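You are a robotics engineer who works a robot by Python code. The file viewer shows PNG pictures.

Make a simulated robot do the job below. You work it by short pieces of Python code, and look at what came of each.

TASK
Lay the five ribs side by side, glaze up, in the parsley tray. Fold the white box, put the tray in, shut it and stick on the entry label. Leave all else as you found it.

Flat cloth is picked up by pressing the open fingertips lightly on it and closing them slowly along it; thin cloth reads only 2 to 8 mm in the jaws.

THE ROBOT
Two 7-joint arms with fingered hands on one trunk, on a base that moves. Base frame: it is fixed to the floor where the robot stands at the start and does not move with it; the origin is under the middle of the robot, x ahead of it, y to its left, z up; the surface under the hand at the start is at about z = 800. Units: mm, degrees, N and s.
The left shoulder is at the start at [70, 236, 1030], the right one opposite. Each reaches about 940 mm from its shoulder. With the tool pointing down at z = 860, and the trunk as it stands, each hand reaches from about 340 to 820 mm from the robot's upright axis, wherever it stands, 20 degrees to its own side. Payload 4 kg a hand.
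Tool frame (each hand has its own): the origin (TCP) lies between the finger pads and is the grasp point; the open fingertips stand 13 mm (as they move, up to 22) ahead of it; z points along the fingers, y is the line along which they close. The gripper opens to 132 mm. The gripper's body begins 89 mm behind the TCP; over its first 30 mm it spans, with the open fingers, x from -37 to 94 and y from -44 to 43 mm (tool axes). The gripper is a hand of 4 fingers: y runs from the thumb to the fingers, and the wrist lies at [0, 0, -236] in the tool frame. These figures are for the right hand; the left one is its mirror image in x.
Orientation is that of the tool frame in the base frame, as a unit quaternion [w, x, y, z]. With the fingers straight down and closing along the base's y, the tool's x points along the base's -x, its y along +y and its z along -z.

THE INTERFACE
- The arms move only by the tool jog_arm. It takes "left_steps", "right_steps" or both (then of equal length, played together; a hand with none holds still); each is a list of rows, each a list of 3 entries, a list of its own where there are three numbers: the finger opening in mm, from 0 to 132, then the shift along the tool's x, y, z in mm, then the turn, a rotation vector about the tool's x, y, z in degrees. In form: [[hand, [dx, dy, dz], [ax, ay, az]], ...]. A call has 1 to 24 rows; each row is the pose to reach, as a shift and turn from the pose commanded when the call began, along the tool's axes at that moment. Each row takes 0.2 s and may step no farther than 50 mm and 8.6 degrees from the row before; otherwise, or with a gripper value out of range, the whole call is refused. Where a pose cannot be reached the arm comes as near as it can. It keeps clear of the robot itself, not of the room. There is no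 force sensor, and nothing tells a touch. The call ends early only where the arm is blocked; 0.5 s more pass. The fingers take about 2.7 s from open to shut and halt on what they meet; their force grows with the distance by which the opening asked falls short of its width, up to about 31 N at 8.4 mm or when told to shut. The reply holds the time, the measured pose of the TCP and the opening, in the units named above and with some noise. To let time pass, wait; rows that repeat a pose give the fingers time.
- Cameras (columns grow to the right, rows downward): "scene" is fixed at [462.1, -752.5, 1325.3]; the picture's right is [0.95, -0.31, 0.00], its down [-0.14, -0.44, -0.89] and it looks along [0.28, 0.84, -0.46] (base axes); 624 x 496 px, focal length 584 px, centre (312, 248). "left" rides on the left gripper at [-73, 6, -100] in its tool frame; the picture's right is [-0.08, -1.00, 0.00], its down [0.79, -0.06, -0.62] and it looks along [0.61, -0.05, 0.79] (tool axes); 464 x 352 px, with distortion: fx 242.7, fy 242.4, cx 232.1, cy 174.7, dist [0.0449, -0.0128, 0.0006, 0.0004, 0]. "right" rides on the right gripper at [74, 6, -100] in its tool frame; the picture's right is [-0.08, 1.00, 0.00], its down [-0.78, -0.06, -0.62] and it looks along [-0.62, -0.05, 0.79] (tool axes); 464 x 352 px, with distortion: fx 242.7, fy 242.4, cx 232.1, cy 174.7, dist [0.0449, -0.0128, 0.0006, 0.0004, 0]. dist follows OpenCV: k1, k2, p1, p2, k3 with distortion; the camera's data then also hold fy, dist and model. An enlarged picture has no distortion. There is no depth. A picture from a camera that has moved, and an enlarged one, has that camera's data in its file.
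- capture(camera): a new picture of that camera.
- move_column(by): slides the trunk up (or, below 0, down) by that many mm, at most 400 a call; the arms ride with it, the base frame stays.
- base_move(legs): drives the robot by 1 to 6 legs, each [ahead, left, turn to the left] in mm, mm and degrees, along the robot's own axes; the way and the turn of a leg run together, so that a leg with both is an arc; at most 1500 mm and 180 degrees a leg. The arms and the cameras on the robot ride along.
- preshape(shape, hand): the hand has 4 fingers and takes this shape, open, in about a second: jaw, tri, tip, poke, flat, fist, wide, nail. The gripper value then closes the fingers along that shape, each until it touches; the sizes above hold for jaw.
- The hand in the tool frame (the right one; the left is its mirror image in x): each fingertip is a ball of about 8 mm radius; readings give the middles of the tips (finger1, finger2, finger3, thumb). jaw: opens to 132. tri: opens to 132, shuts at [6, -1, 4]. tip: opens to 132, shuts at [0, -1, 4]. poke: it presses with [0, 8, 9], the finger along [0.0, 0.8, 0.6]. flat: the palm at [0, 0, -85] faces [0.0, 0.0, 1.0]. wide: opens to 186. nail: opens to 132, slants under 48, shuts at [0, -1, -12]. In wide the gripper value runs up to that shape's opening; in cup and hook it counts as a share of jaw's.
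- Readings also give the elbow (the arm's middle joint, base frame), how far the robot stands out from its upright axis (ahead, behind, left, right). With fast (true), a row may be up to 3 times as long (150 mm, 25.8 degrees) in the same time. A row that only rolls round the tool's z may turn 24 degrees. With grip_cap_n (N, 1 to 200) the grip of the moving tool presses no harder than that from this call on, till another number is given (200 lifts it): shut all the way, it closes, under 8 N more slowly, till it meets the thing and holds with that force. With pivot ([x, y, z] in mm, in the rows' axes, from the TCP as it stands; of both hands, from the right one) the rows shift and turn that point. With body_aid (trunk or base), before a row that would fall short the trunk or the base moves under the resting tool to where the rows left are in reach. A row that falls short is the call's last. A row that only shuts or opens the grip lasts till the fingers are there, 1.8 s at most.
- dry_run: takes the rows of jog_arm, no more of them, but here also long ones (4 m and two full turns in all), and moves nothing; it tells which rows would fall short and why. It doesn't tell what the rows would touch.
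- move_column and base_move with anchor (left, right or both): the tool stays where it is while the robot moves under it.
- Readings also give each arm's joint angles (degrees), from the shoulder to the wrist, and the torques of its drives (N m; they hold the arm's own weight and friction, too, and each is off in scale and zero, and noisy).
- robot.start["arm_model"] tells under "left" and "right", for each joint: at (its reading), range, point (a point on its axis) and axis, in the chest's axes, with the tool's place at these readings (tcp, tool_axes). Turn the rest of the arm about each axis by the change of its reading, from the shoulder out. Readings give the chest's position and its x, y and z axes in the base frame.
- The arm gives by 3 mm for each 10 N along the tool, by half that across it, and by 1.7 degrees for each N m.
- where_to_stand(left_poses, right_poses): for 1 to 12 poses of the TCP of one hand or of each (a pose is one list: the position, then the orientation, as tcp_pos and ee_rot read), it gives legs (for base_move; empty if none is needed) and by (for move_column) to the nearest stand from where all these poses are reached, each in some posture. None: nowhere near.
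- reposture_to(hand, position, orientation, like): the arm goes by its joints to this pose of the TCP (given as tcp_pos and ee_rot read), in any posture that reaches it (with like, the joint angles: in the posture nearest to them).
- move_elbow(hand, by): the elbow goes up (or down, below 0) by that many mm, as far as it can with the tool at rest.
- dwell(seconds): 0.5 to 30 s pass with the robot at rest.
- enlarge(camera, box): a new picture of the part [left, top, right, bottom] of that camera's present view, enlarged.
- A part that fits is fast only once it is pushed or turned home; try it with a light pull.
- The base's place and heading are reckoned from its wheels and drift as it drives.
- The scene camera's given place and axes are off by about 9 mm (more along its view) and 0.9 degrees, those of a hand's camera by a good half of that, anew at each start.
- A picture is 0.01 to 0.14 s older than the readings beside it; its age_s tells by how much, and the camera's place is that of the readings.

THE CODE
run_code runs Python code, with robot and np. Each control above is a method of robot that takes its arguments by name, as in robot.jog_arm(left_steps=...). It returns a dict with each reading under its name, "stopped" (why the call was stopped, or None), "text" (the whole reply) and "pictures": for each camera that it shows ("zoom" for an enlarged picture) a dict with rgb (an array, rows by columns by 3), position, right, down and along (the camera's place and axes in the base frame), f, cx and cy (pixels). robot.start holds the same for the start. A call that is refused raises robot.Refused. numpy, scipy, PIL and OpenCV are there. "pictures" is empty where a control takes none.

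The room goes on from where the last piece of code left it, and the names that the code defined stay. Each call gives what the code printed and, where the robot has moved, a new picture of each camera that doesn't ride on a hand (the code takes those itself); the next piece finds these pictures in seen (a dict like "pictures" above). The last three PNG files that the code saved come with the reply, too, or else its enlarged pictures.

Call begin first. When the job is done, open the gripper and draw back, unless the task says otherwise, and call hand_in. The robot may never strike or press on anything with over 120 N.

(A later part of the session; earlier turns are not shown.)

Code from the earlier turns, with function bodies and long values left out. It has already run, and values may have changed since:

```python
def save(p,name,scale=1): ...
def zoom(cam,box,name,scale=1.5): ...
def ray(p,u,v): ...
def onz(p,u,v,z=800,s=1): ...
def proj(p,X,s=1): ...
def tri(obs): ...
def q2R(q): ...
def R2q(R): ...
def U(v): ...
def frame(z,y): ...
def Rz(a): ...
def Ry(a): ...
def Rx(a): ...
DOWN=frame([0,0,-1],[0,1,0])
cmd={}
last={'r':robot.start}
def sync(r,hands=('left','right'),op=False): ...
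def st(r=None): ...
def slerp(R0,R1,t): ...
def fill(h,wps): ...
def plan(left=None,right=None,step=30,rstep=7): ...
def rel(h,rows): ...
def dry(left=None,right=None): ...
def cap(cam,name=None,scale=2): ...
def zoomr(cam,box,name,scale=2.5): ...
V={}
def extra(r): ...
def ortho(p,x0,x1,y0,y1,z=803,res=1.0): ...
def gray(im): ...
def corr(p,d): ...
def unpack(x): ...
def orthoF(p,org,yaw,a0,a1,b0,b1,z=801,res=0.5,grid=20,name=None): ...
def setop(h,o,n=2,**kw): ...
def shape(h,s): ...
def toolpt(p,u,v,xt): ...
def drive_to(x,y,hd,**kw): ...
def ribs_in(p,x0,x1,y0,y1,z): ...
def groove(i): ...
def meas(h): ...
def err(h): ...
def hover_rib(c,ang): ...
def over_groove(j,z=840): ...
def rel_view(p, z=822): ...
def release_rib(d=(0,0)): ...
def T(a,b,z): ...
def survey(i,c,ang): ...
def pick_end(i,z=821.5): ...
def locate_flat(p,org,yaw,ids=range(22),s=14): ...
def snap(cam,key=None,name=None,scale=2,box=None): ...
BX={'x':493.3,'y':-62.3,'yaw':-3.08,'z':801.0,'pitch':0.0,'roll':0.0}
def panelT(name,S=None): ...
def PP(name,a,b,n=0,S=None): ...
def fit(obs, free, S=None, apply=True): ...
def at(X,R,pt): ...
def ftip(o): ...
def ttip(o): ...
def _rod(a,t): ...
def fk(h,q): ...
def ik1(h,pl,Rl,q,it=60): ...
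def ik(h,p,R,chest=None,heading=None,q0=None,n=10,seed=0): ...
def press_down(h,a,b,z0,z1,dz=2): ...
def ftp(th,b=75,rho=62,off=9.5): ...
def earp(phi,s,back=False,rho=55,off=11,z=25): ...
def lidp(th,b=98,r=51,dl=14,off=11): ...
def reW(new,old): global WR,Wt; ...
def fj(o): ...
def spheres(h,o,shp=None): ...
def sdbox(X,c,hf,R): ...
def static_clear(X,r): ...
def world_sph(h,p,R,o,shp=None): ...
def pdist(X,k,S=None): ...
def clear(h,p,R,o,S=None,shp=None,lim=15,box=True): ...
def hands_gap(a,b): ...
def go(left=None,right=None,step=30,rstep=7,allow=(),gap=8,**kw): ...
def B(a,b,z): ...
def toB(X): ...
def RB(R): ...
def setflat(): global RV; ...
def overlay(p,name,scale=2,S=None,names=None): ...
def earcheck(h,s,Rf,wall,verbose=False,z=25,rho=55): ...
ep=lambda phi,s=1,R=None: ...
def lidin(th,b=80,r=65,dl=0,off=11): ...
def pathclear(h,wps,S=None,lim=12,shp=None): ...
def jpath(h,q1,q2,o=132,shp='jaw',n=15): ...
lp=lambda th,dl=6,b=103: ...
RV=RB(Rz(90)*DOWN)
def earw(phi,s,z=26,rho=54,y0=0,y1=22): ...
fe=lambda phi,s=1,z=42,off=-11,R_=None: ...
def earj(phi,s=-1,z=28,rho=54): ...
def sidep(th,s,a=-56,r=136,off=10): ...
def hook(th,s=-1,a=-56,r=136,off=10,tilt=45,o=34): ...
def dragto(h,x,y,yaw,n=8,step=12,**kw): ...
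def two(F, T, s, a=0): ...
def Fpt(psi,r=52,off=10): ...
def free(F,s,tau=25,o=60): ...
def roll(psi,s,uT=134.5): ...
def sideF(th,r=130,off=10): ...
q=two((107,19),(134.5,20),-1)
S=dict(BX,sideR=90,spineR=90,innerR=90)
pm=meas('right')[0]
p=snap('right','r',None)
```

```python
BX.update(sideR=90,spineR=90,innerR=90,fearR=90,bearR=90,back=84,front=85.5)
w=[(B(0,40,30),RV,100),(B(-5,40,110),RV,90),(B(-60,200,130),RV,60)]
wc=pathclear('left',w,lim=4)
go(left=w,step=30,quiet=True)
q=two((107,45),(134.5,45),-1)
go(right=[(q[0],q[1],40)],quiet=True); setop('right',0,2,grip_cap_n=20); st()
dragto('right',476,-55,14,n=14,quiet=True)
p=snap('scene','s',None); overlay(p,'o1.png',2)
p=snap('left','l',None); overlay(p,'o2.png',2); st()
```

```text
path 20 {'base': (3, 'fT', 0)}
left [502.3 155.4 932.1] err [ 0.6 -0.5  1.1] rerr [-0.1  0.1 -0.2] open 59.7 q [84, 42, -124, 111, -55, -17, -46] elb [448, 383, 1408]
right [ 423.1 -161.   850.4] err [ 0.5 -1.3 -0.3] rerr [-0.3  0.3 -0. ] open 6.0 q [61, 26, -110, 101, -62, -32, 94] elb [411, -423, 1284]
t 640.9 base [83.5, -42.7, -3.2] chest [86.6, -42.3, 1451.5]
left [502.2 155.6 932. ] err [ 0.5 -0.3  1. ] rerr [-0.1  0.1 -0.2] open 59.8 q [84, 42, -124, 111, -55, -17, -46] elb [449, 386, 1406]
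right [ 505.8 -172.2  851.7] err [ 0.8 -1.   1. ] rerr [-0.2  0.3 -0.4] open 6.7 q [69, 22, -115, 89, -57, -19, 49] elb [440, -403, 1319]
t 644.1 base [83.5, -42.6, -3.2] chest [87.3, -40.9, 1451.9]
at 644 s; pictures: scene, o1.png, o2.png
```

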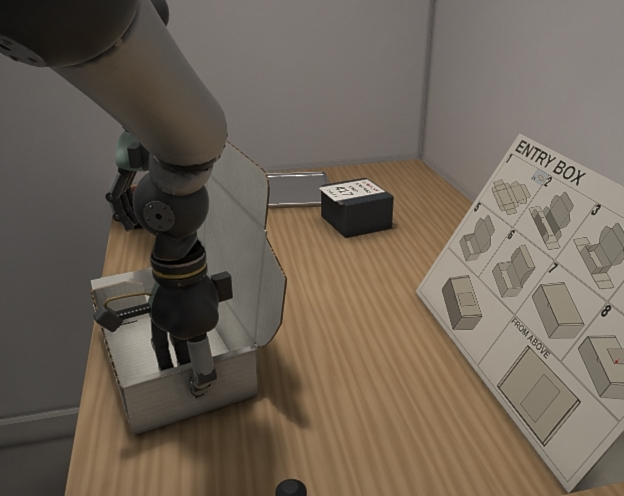

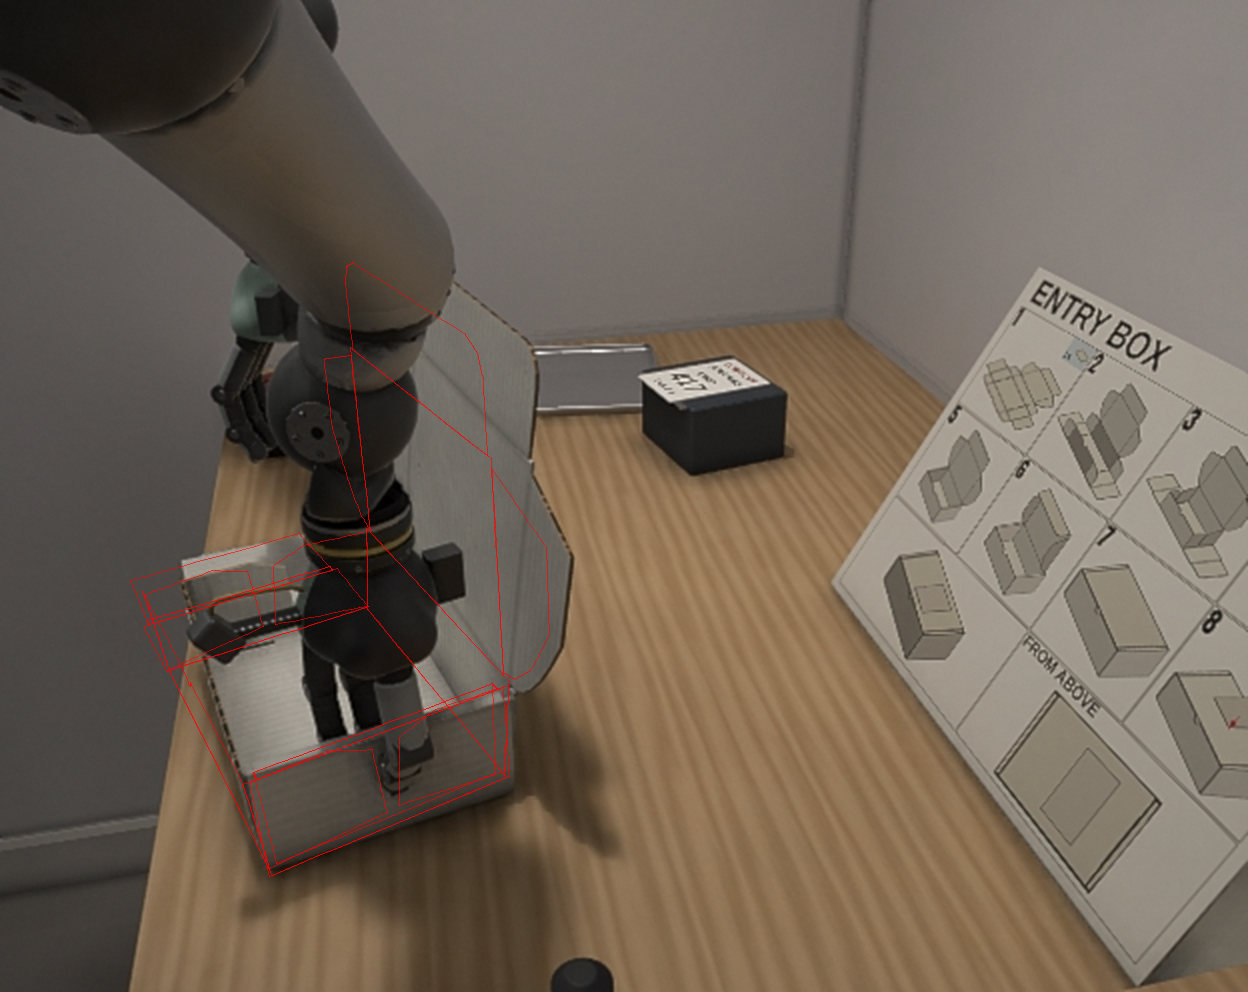

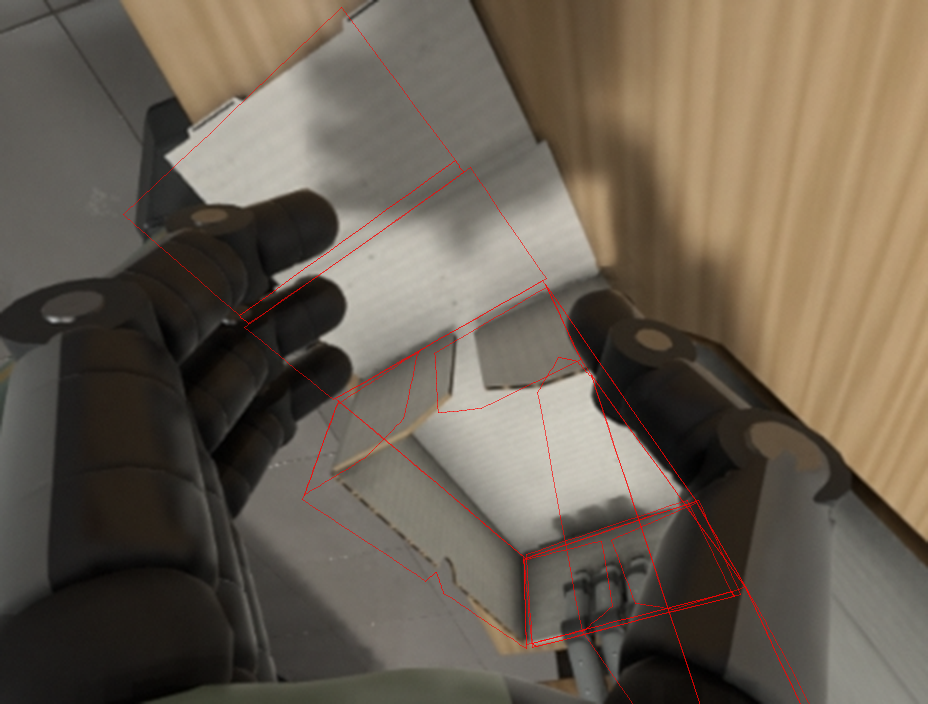

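```python
pc=cmd['left'][0]
go(left=[(pc+[-60,20,0],None,50),(pc+[-130,90,0],RB(Rx(-10)*Rz(100)*DOWN),40)],quiet=True)
q=hook(0,s=1,r=215,off=-50)
go(left=[(q[0]+[10,-10,50],RB(Rx(-35)*Rz(160)*DOWN),40),q])
p=snap('scene','s',None); overlay(p,'o1.png',2)
p=snap('left','l',None); overlay(p,'o2.png',2)
p=snap('right','r',None); overlay(p,'o3.png',2)
```

```text
left [342.5 245.7 874.2] err [-1.   0.8  1.1] rerr [-0.1 -0.1 -0.2] open 34.2 q [48, 79, -126, 104, 8, 19, 28] elb [236, 522, 1378]
right [ 505.6 -172.1  851.6] err [ 0.6 -0.9  0.9] rerr [-0.2  0.1 -0.1] open 6.3 q [69, 22, -115, 89, -57, -19, 49] elb [439, -402, 1315]
t 651.3 base [83.5, -42.6, -3.2] chest [84.2, -40.8, 1449.0]
at 651 s; pictures: scene, o1.png, o2.png, o3.png
```

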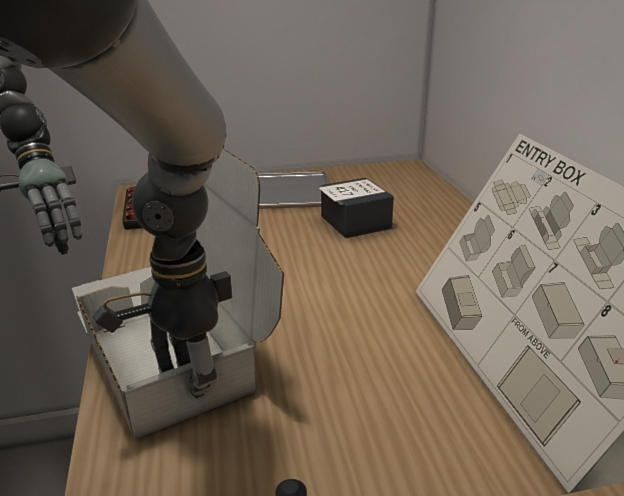

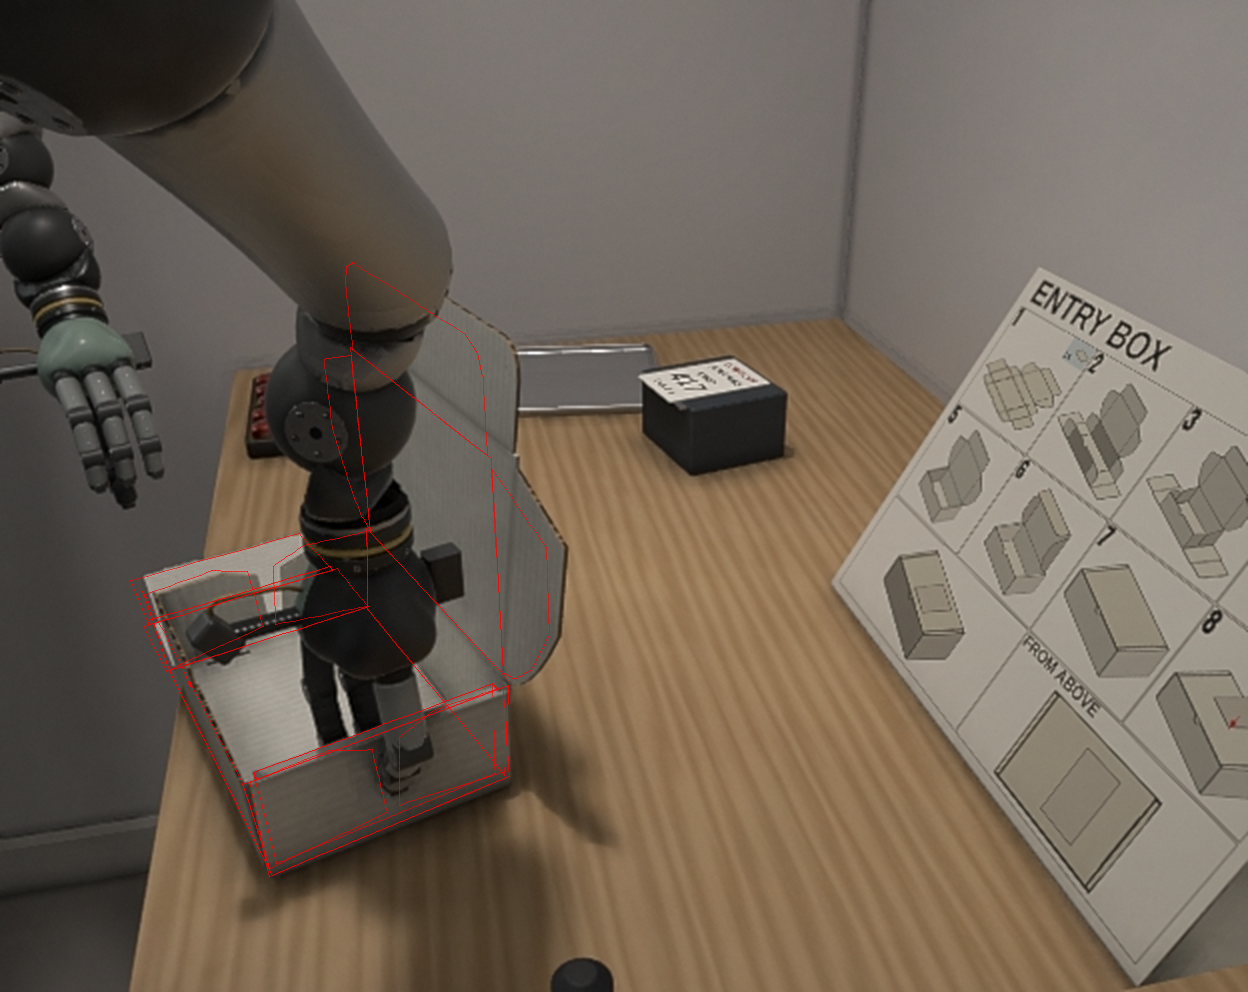

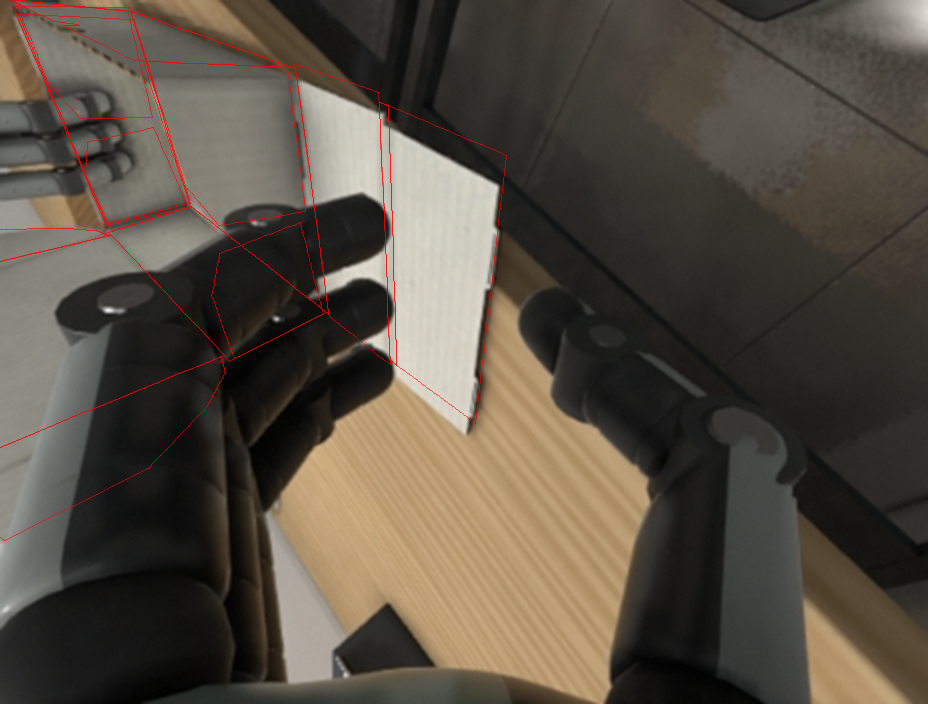

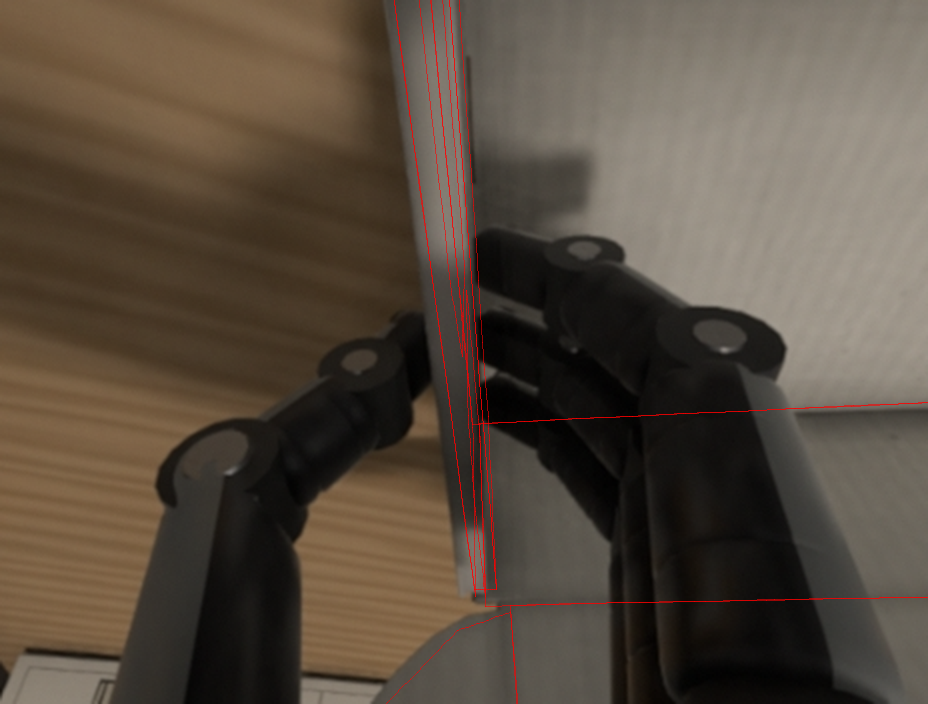

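```python
pl,ps=V['l'],V['s']
fit([(pl,2,'innerL',-74,276,499,185),(pl,2,'innerL',74,276,467,434),(pl,2,'sideL',-81,197,383,112),(ps,2,'base',-79,-124,271,872),(ps,2,'base',79,-124,510,778),(ps,2,'innerL',-74,276,144,577)],['x','y','yaw'])
fit([(ps,2,'lid',307,-113,517,456),(ps,2,'flapR',278,-177,567,546),(ps,2,'back',153,-121,512,687)],['back','lid'])
setflat(); print(B(-74,276,0))
dragto('right',BX['x']-12,BX['y'],BX['yaw']+0.5,n=2,quiet=True)
setop('right',44,3)
w=[(cmd['right'][0]+[0,0,65],None,50),(B(-10,-80,115),RB(Rz(45)*DOWN),70),(B(-3,-25,105),RV,100),(B(0,-25,90),RV,104),(B(0,-25,22),RV,104)]
wc=pathclear('right',w,lim=5)
p=snap('left','l',None); overlay(p,'o2.png',2)
```

```text
{'x': 479.9, 'y': -55.9, 'yaw': 12.5} res [ 2.1 -0.3  1.1 -0.7 -1.4  1.1  0.9  1.4 -0.1  1.4  0.2 -0. ]
{'back': 84.6, 'lid': -0.9} res [ 0.3  0.5 -0.2  0.4 -0.3 -1.3]
[347.917 197.541 801.   ]
path 26 {}
at 654 s; pictures: scene, o2.png
```

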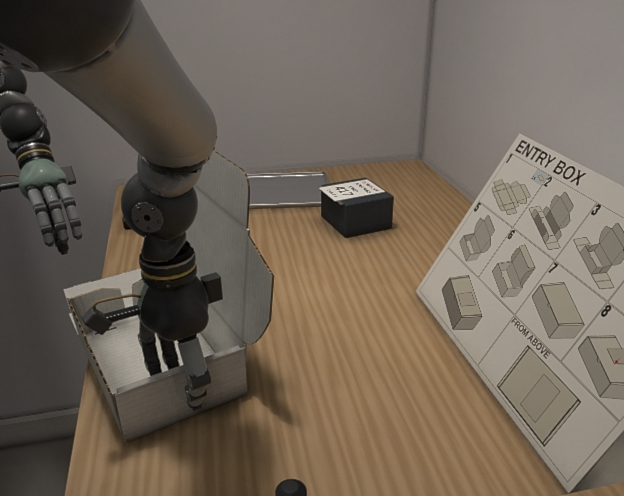

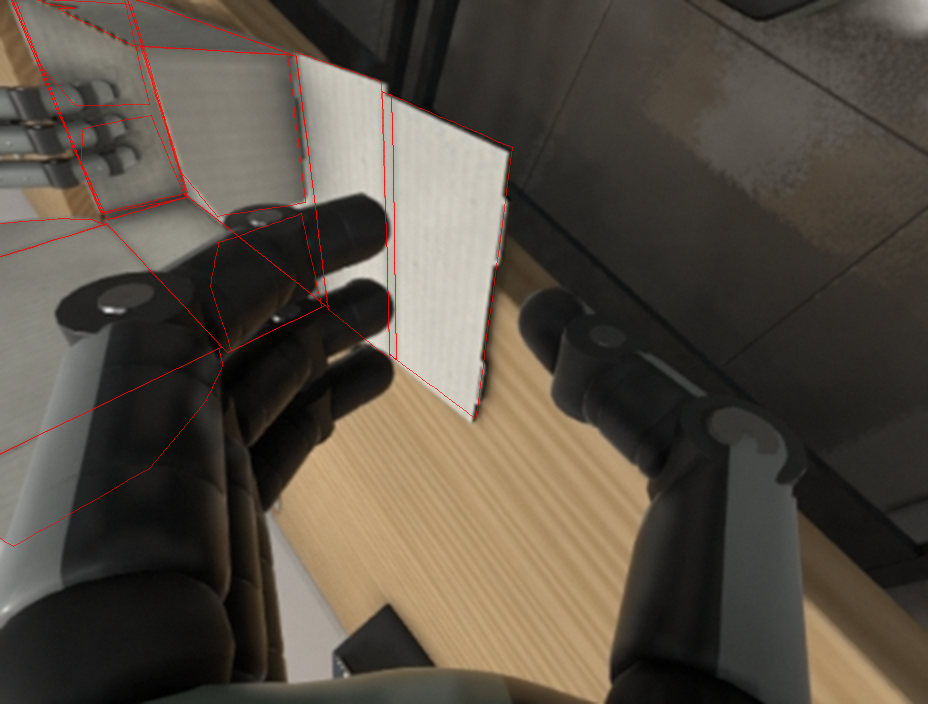

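```python
w[-3:]=[(B(-3,-38,105),RV,100),(B(0,-38,90),RV,104),(B(0,-38,22),RV,104)]
go(right=w,step=22,quiet=True); go(right=[(B(0,-38,3),RV,104)],step=6,quiet=True)
w=[hook(0,1,r=185,off=-10),hook(0,1,r=172,off=17),hook(0,1,r=138,off=17)]
wc=pathclear('left',w,lim=12)
go(left=w,step=15,quiet=True,grip_cap_n=200)
p=snap('left','l',None); overlay(p,'o1.png',2)
go(left=[hook(0,1,r=135,off=12),hook(8,1,r=133),hook(18,1,r=131,a=-52),hook(28,1,r=130,a=-45),hook(38,1,r=130,a=-35,tilt=43),hook(50,1,r=130,a=-25,tilt=40)],step=14)
S=dict(BX,sideL=44,spineL=7,innerL=7)
p=snap('left','l',None); overlay(p,'o2.png',2,S=S)
p=snap('right','r',None); overlay(p,'o3.png',2,S=S)
```

```text
path 9 {'innerL': (-1, 't2', 8)}
left [399.4 132.  915.9] err [0.3 1.1 1.1] rerr [-0.   0.1 -0.1] open 33.8 q [55, 72, -119, 118, -6, -4, 37] elb [284, 505, 1366]
right [477.2 -92.5 816.7] err [ 0.8  0.4 12.7] rerr [-0.3  0.2 -0.1] open 104.7 q [70, 5, -127, 82, -49, -15, -28] elb [458, -307, 1312]
t 666.8 base [83.4, -42.7, -3.2] chest [81.3, -39.9, 1452.4]
at 667 s; pictures: scene, o1.png, o2.png, o3.png
```

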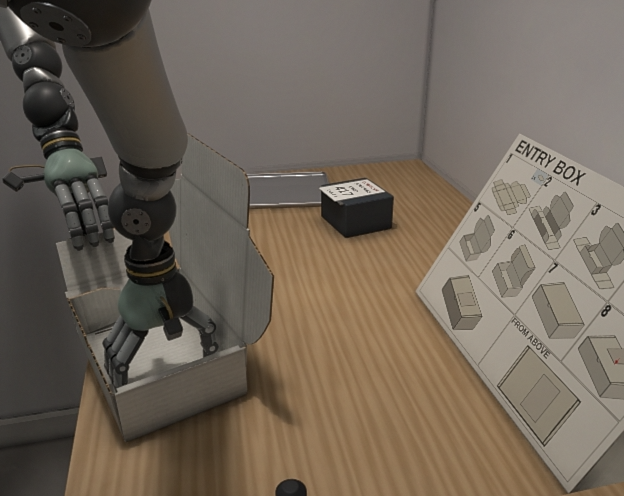

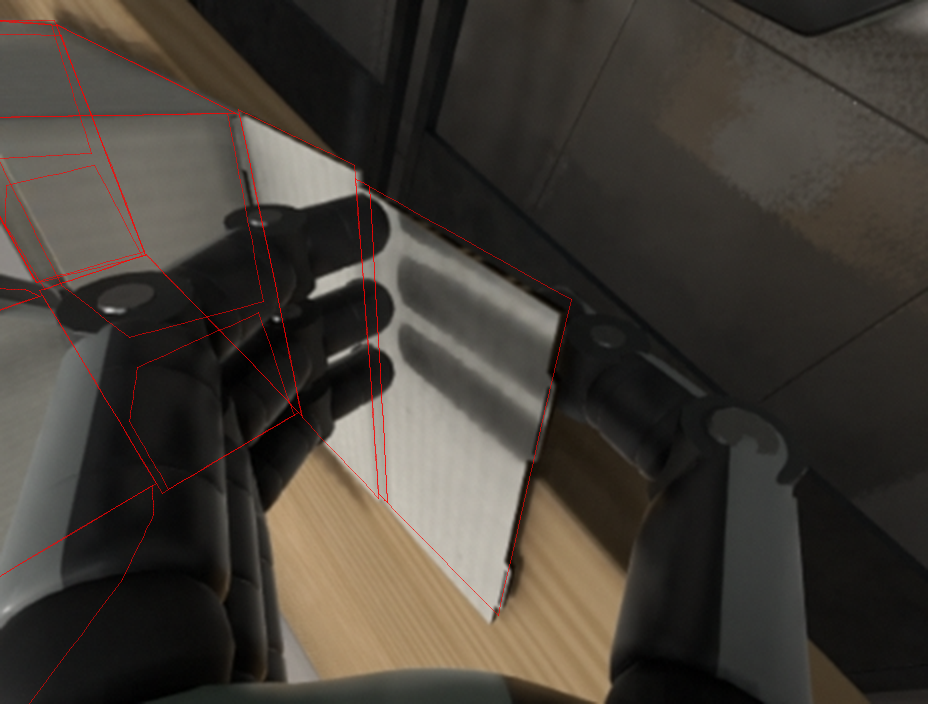

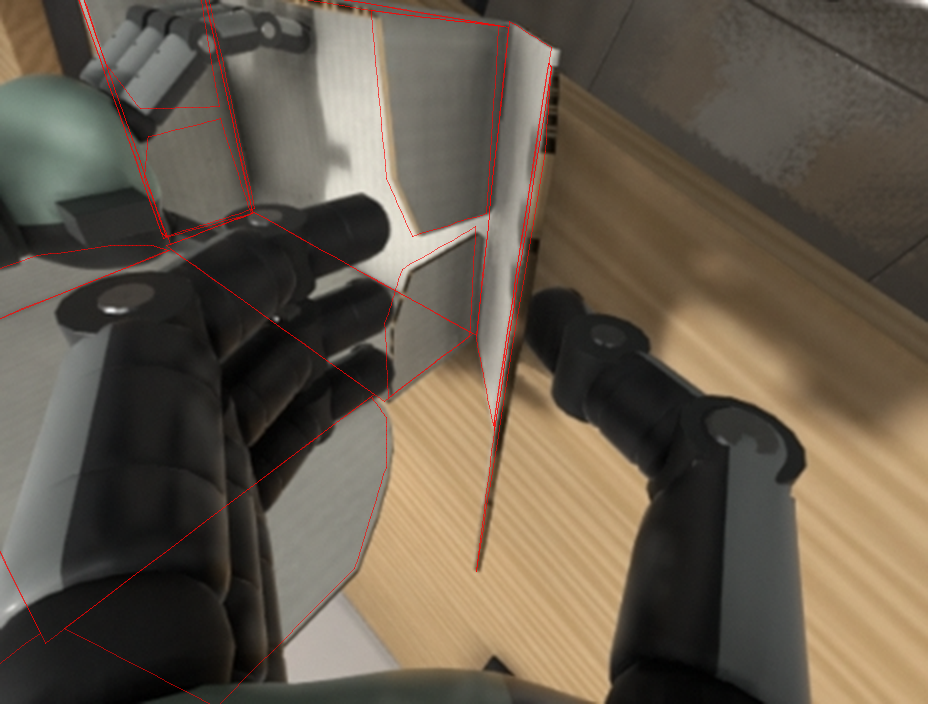

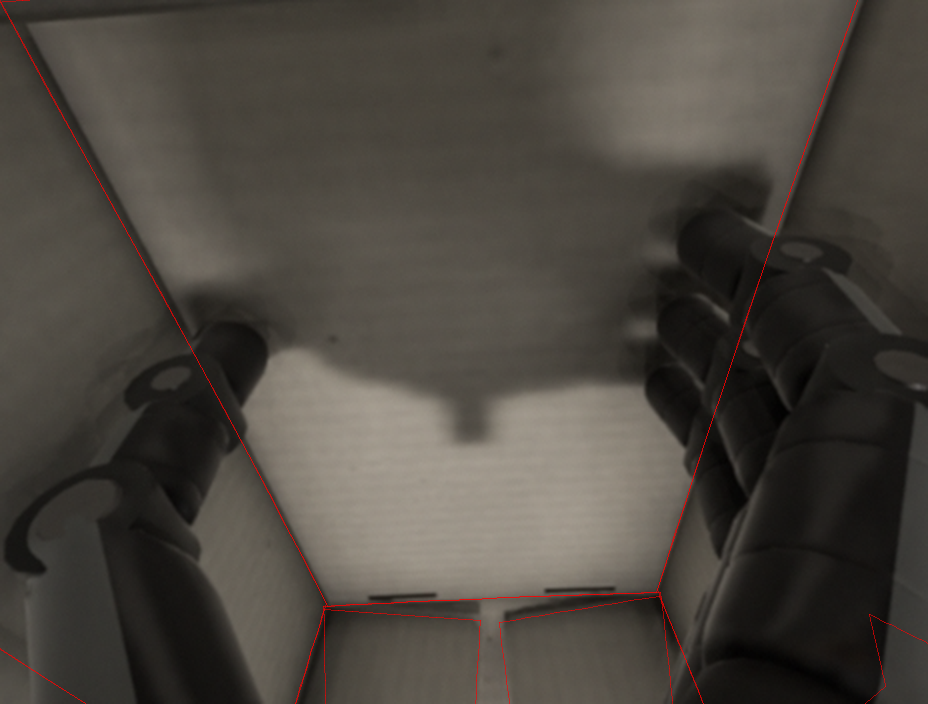

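```python
go(left=[hook(62,1,r=130,a=-15,tilt=36),hook(74,1,r=130,a=-8,tilt=32),hook(86,1,r=130,a=-5,tilt=28),hook(97,1,r=130,a=-5,tilt=25)],step=12)
S=dict(BX,sideL=90,spineL=8,innerL=8)
p=snap('left','l',None); overlay(p,'o1.png',2,S=S)
r=robot.dwell(seconds=1.0)
go(left=[hook(84,1,r=130,a=-5,tilt=25),hook(70,1,r=130,a=-5,tilt=25),hook(56,1,r=130,a=-5,tilt=28),hook(44,1,r=132,a=-5,tilt=30)],step=20,quiet=True)
BX.update(sideL=56)
pc=cmd['left'][0]; up=RB(Rx(0)).apply([0,np.cos(np.radians(60)),np.sin(np.radians(60))])
w=[(pc+up*55,None,40),free((250,150),1),free((238,100),1)]
wc=pathclear('left',w,lim=3)
go(left=w,step=20)
p=snap('left','l',None); overlay(p,'o2.png',2)
```

```text
left [441.9  36.3 948.4] err [0.4 0.  1.8] rerr [-0.3 -0.4  0.1] open 34.2 q [67, 51, -112, 123, -33, -27, 68] elb [394, 429, 1350]
right [477.8 -92.3 816.6] err [ 1.4  0.6 12.6] rerr [-0.1  0.4 -0.1] open 104.5 q [70, 5, -127, 82, -49, -14, -28] elb [458, -303, 1315]
t 669.8 base [83.5, -42.6, -3.2] chest [82.4, -40.1, 1452.9]
path 12 {}
left [406.2 210.8 888.8] err [-0.1 -0.3 -0.6] rerr [-0.1 -0.1 -0. ] open 59.4 q [62, 74, -121, 116, -19, -10, 40] elb [282, 508, 1379]
right [477.5 -92.2 816.8] err [ 1.1  0.7 12.8] rerr [-0.3  0.1  0.1] open 104.4 q [70, 5, -127, 82, -49, -15, -28] elb [458, -307, 1316]
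t 675.3 base [83.5, -42.7, -3.2] chest [82.1, -41.3, 1451.3]
at 675 s; pictures: scene, o1.png, o2.png
```

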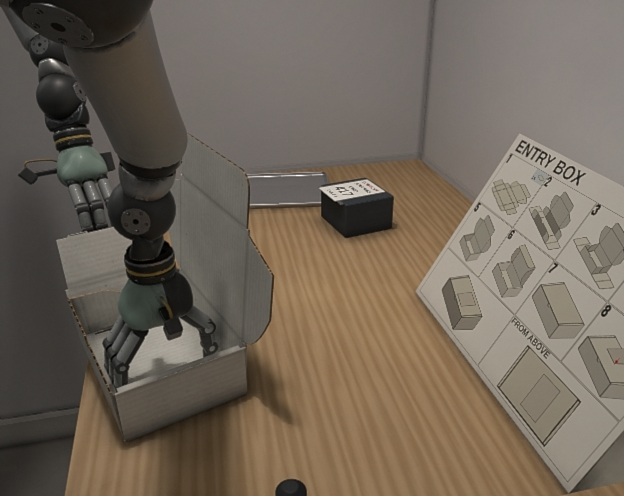

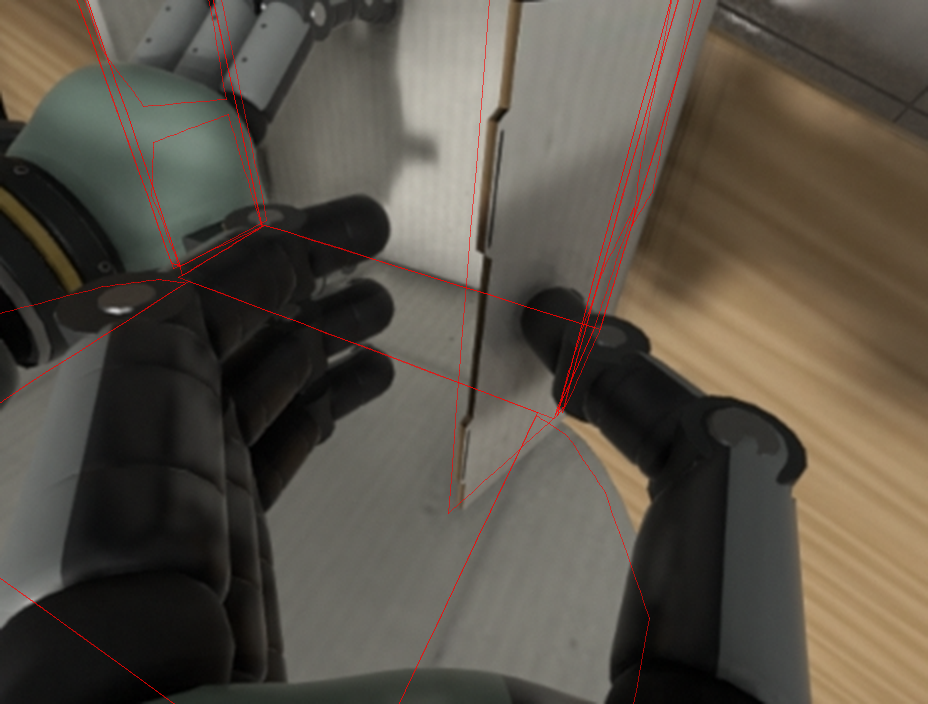

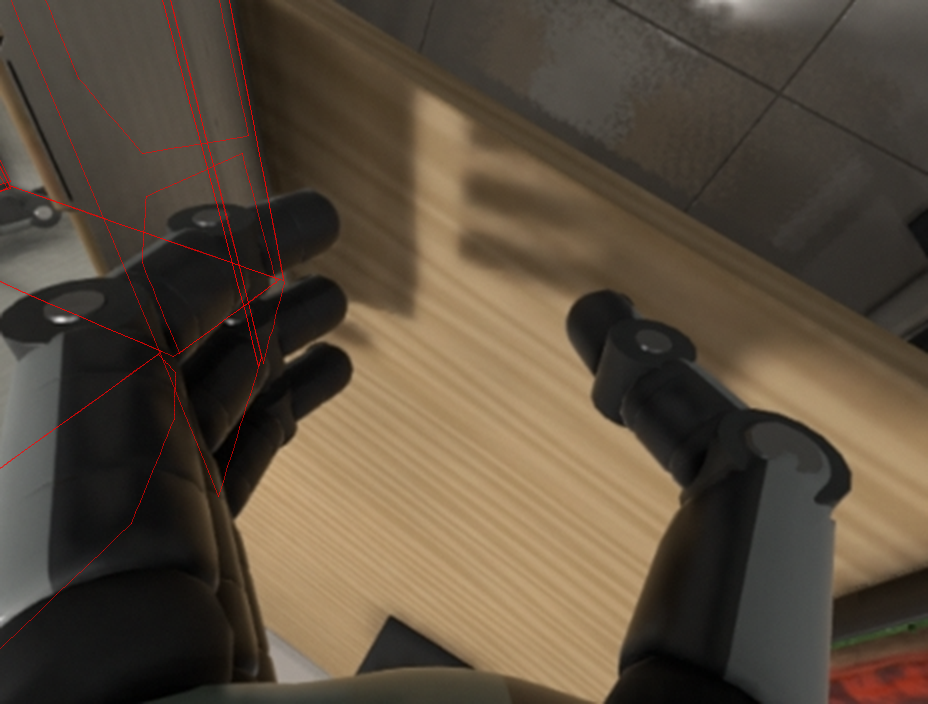

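```python
d=Rz(BX['yaw']).apply([0,2,0]); BX['x']+=d[0]; BX['y']+=d[1]; setflat()
go(left=[free(sideF(t),1) for t in (48,58,68,78,88)]+[roll(p_,1) for p_ in (10,25,40,52,64,75,85,95)],step=12)
S=dict(BX,sideL=90,spineL=57,innerL=38)
p=snap('left','l',None); overlay(p,'o1.png',2,S=S)
assert np.linalg.norm(meas('left')[0]-cmd['left'][0])<6
go(left=[roll(p_,1) for p_ in (108,120,130,139,147,155)],step=14)
S=dict(BX,sideL=90,spineL=90,innerL=60)
p=snap('left','l',None); overlay(p,'o2.png',2,S=S)
p=snap('right','rz',None,box=(130,235,350,350)); save(p,'o3.png',2)
```

```text
left [445.8  44.  872.8] err [ 1.1 -0.6  1.4] rerr [-0.5  0.   0.1] open 60.9 q [59, 49, -114, 111, -22, -23, 57] elb [384, 416, 1312]
right [477.7 -92.1 816.4] err [ 1.3  0.8 12.4] rerr [-0.1  0.4 -0.1] open 103.3 q [70, 5, -127, 82, -49, -15, -28] elb [459, -307, 1314]
t 680.0 base [83.5, -42.7, -3.2] chest [82.9, -40.7, 1449.0]
left [443.4  56.3 839.7] err [0.6 3.6 4.3] rerr [-0.   0.  -0.3] open 28.0 q [62, 29, -114, 101, -54, -30, 82] elb [448, 317, 1291]
right [477.7 -92.2 816.7] err [ 1.3  0.7 12.7] rerr [-0.3  0.4 -0.1] open 104.2 q [70, 5, -127, 82, -50, -14, -28] elb [459, -307, 1314]
t 681.7 base [83.4, -42.6, -3.2] chest [82.4, -40.9, 1450.4]
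at 682 s; pictures: scene, o1.png, o2.png, o3.png
```

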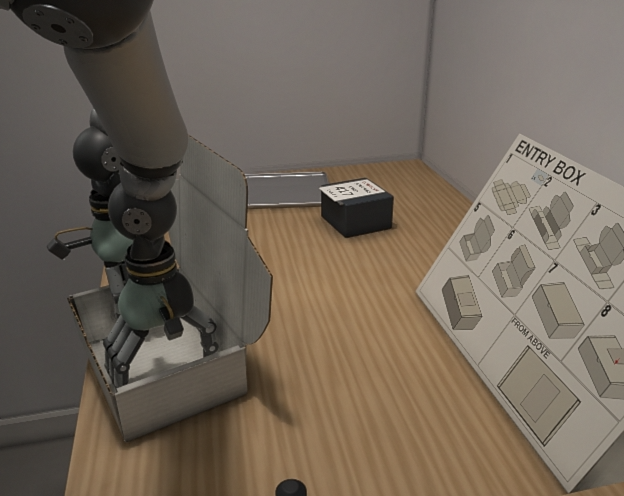

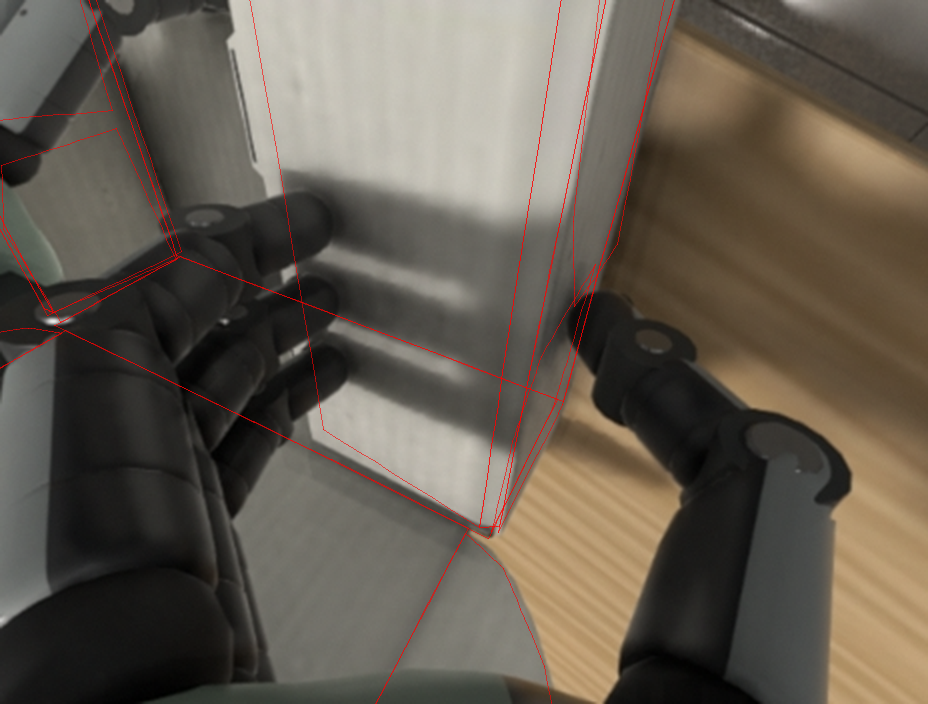

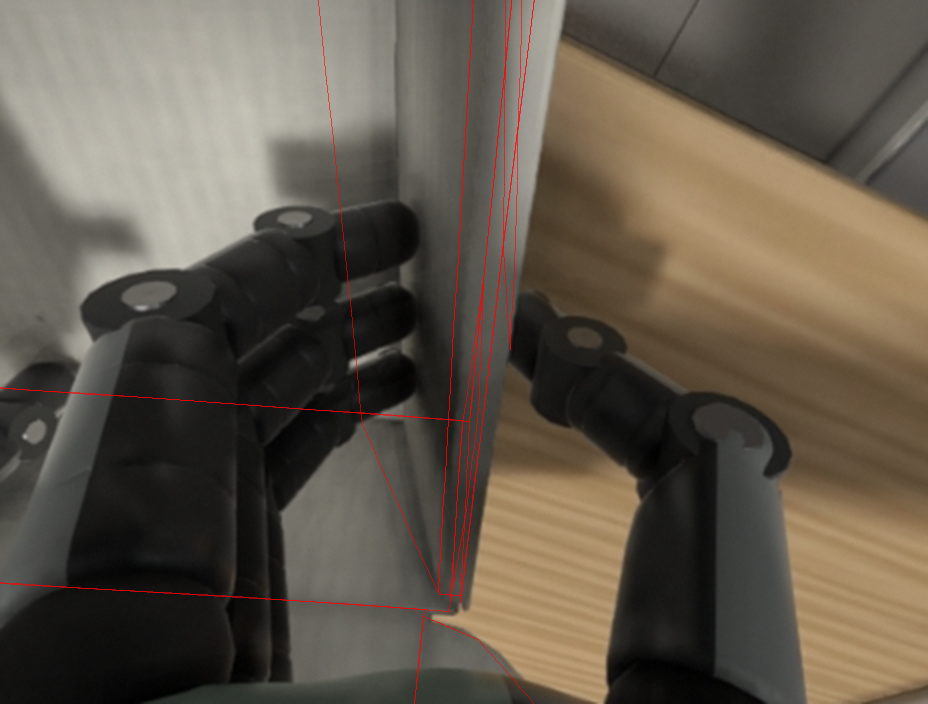

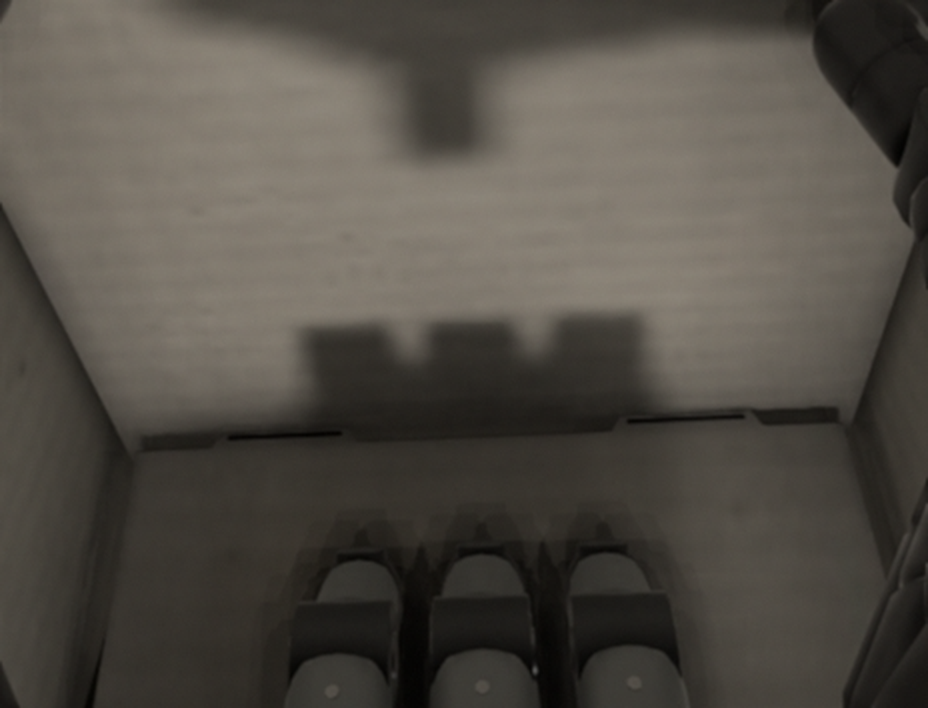

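```python
pm=meas('left')[0]; print(toB(pm))
q=two((107,33),(134.5,33),1); print(toB(q[0]))
go(left=[(B(0,117,39),q[1],18),(B(0,119,39),q[1],8),(B(0,120,39.5),q[1],0),(B(0,120,40),q[1],0),(B(0,120,40),q[1],0),(B(0,120,40),q[1],0)],step=14)
print(last['r']['left_fingertips'])
S=dict(BX,sideL=90,spineL=90,innerL=90)
p=snap('left','l',None); overlay(p,'o2.png',2,S=S)
p=snap('right','rz',None,box=(130,235,350,350)); save(p,'o3.png',2)
```

```text
[  1.367 112.836  38.7  ]
[  0.   119.75  37.7 ]
left [442.5  63.7 839.2] err [ 2.   0.7 -1.8] rerr [-0.5 -0.1 -0.1] open 13.0 q [63, 29, -114, 101, -56, -30, 84] elb [451, 315, 1297]
right [477.9 -92.1 816.7] err [ 1.5  0.8 12.7] rerr [-0.   0.3  0.1] open 104.1 q [70, 5, -127, 82, -50, -15, -28] elb [457, -305, 1315]
t 683.2 base [83.5, -42.6, -3.2] chest [83.2, -42.2, 1449.2]
[[-23.0, 11.3, 3.1], [-0.4, 11.0, 3.1], [22.8, 11.4, 3.8], [0.6, -10.1, 0.9]]
at 683 s; pictures: scene, o2.png, o3.png
```

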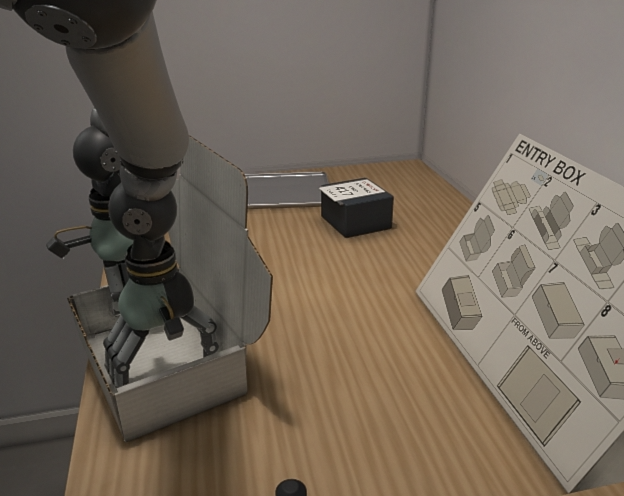

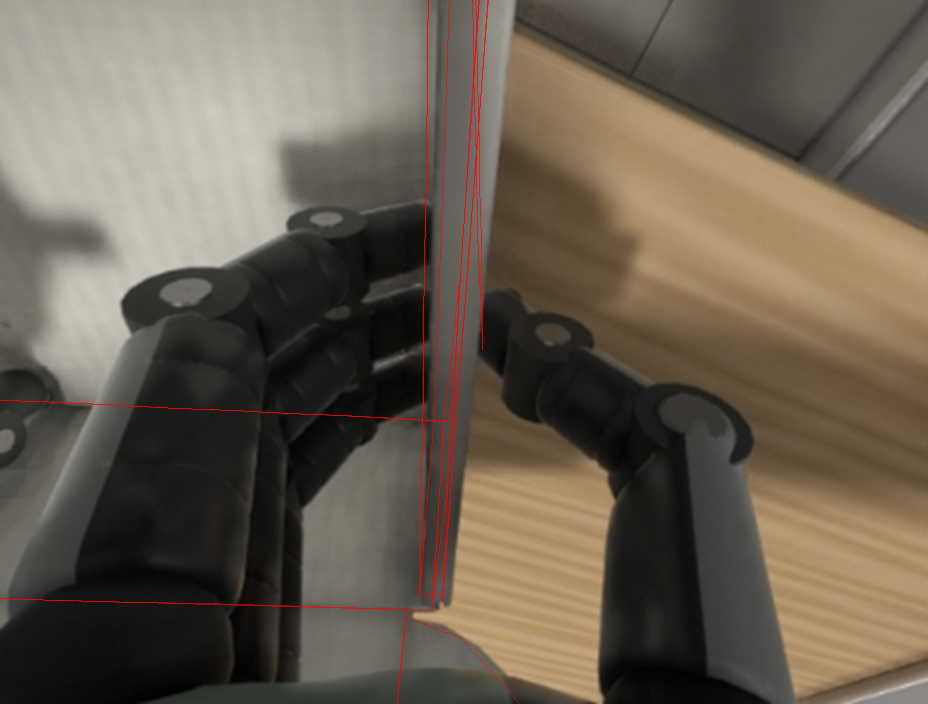

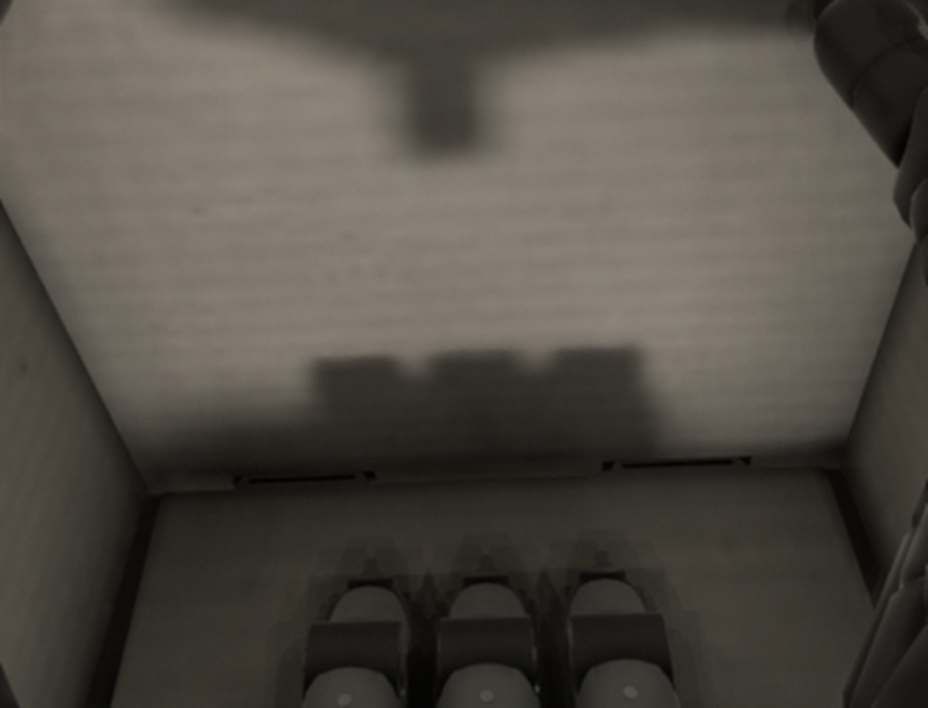

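```python
pm=B(1,119.5,38)
go(left=[(pm+[0,0,-1],None,0),(pm+[0,0,-5],None,0),(pm+[0,0,-5],None,0),(pm+[0,0,-5],None,0)],step=14)
p=snap('right','rz',None,box=(130,235,350,350)); save(p,'o1.png',2)
go(left=[(pm+[0,0,-3],None,14),(pm+[0,0,-3],None,22),(pm,None,32),(pm,None,42),(pm,None,50),(pm+[0,0,20],None,50)],step=14)
r=robot.dwell(seconds=1.0)
p=snap('right','rz',None,box=(130,235,350,350)); save(p,'o2.png',2)
p=snap('left','l',None); overlay(p,'o3.png',2,S=S)
```

```text
left [441.   63.  838.8] err [-0.5  0.3  4.8] rerr [-0.5  0.2 -0.3] open 12.0 q [63, 28, -114, 100, -56, -29, 84] elb [451, 315, 1297]
right [477.8 -92.  816.7] err [ 1.4  0.9 12.7] rerr [-0.4  0.4  0.1] open 104.1 q [70, 5, -127, 82, -50, -14, -28] elb [459, -303, 1312]
t 684.3 base [83.4, -42.6, -3.2] chest [82.3, -40.4, 1450.4]
left [441.1  63.3 860.1] err [-0.4  0.6  1.1] rerr [-0.4  0.1 -0.3] open 49.3 q [65, 30, -113, 104, -59, -29, 87] elb [452, 319, 1303]
right [477.7 -92.1 816.8] err [ 1.3  0.8 12.8] rerr [0.  0.4 0.1] open 104.3 q [70, 5, -127, 82, -49, -15, -28] elb [460, -309, 1313]
t 688.5 base [83.4, -42.7, -3.2] chest [82.8, -42.6, 1452.1]
at 690 s; pictures: scene, o1.png, o2.png, o3.png
```

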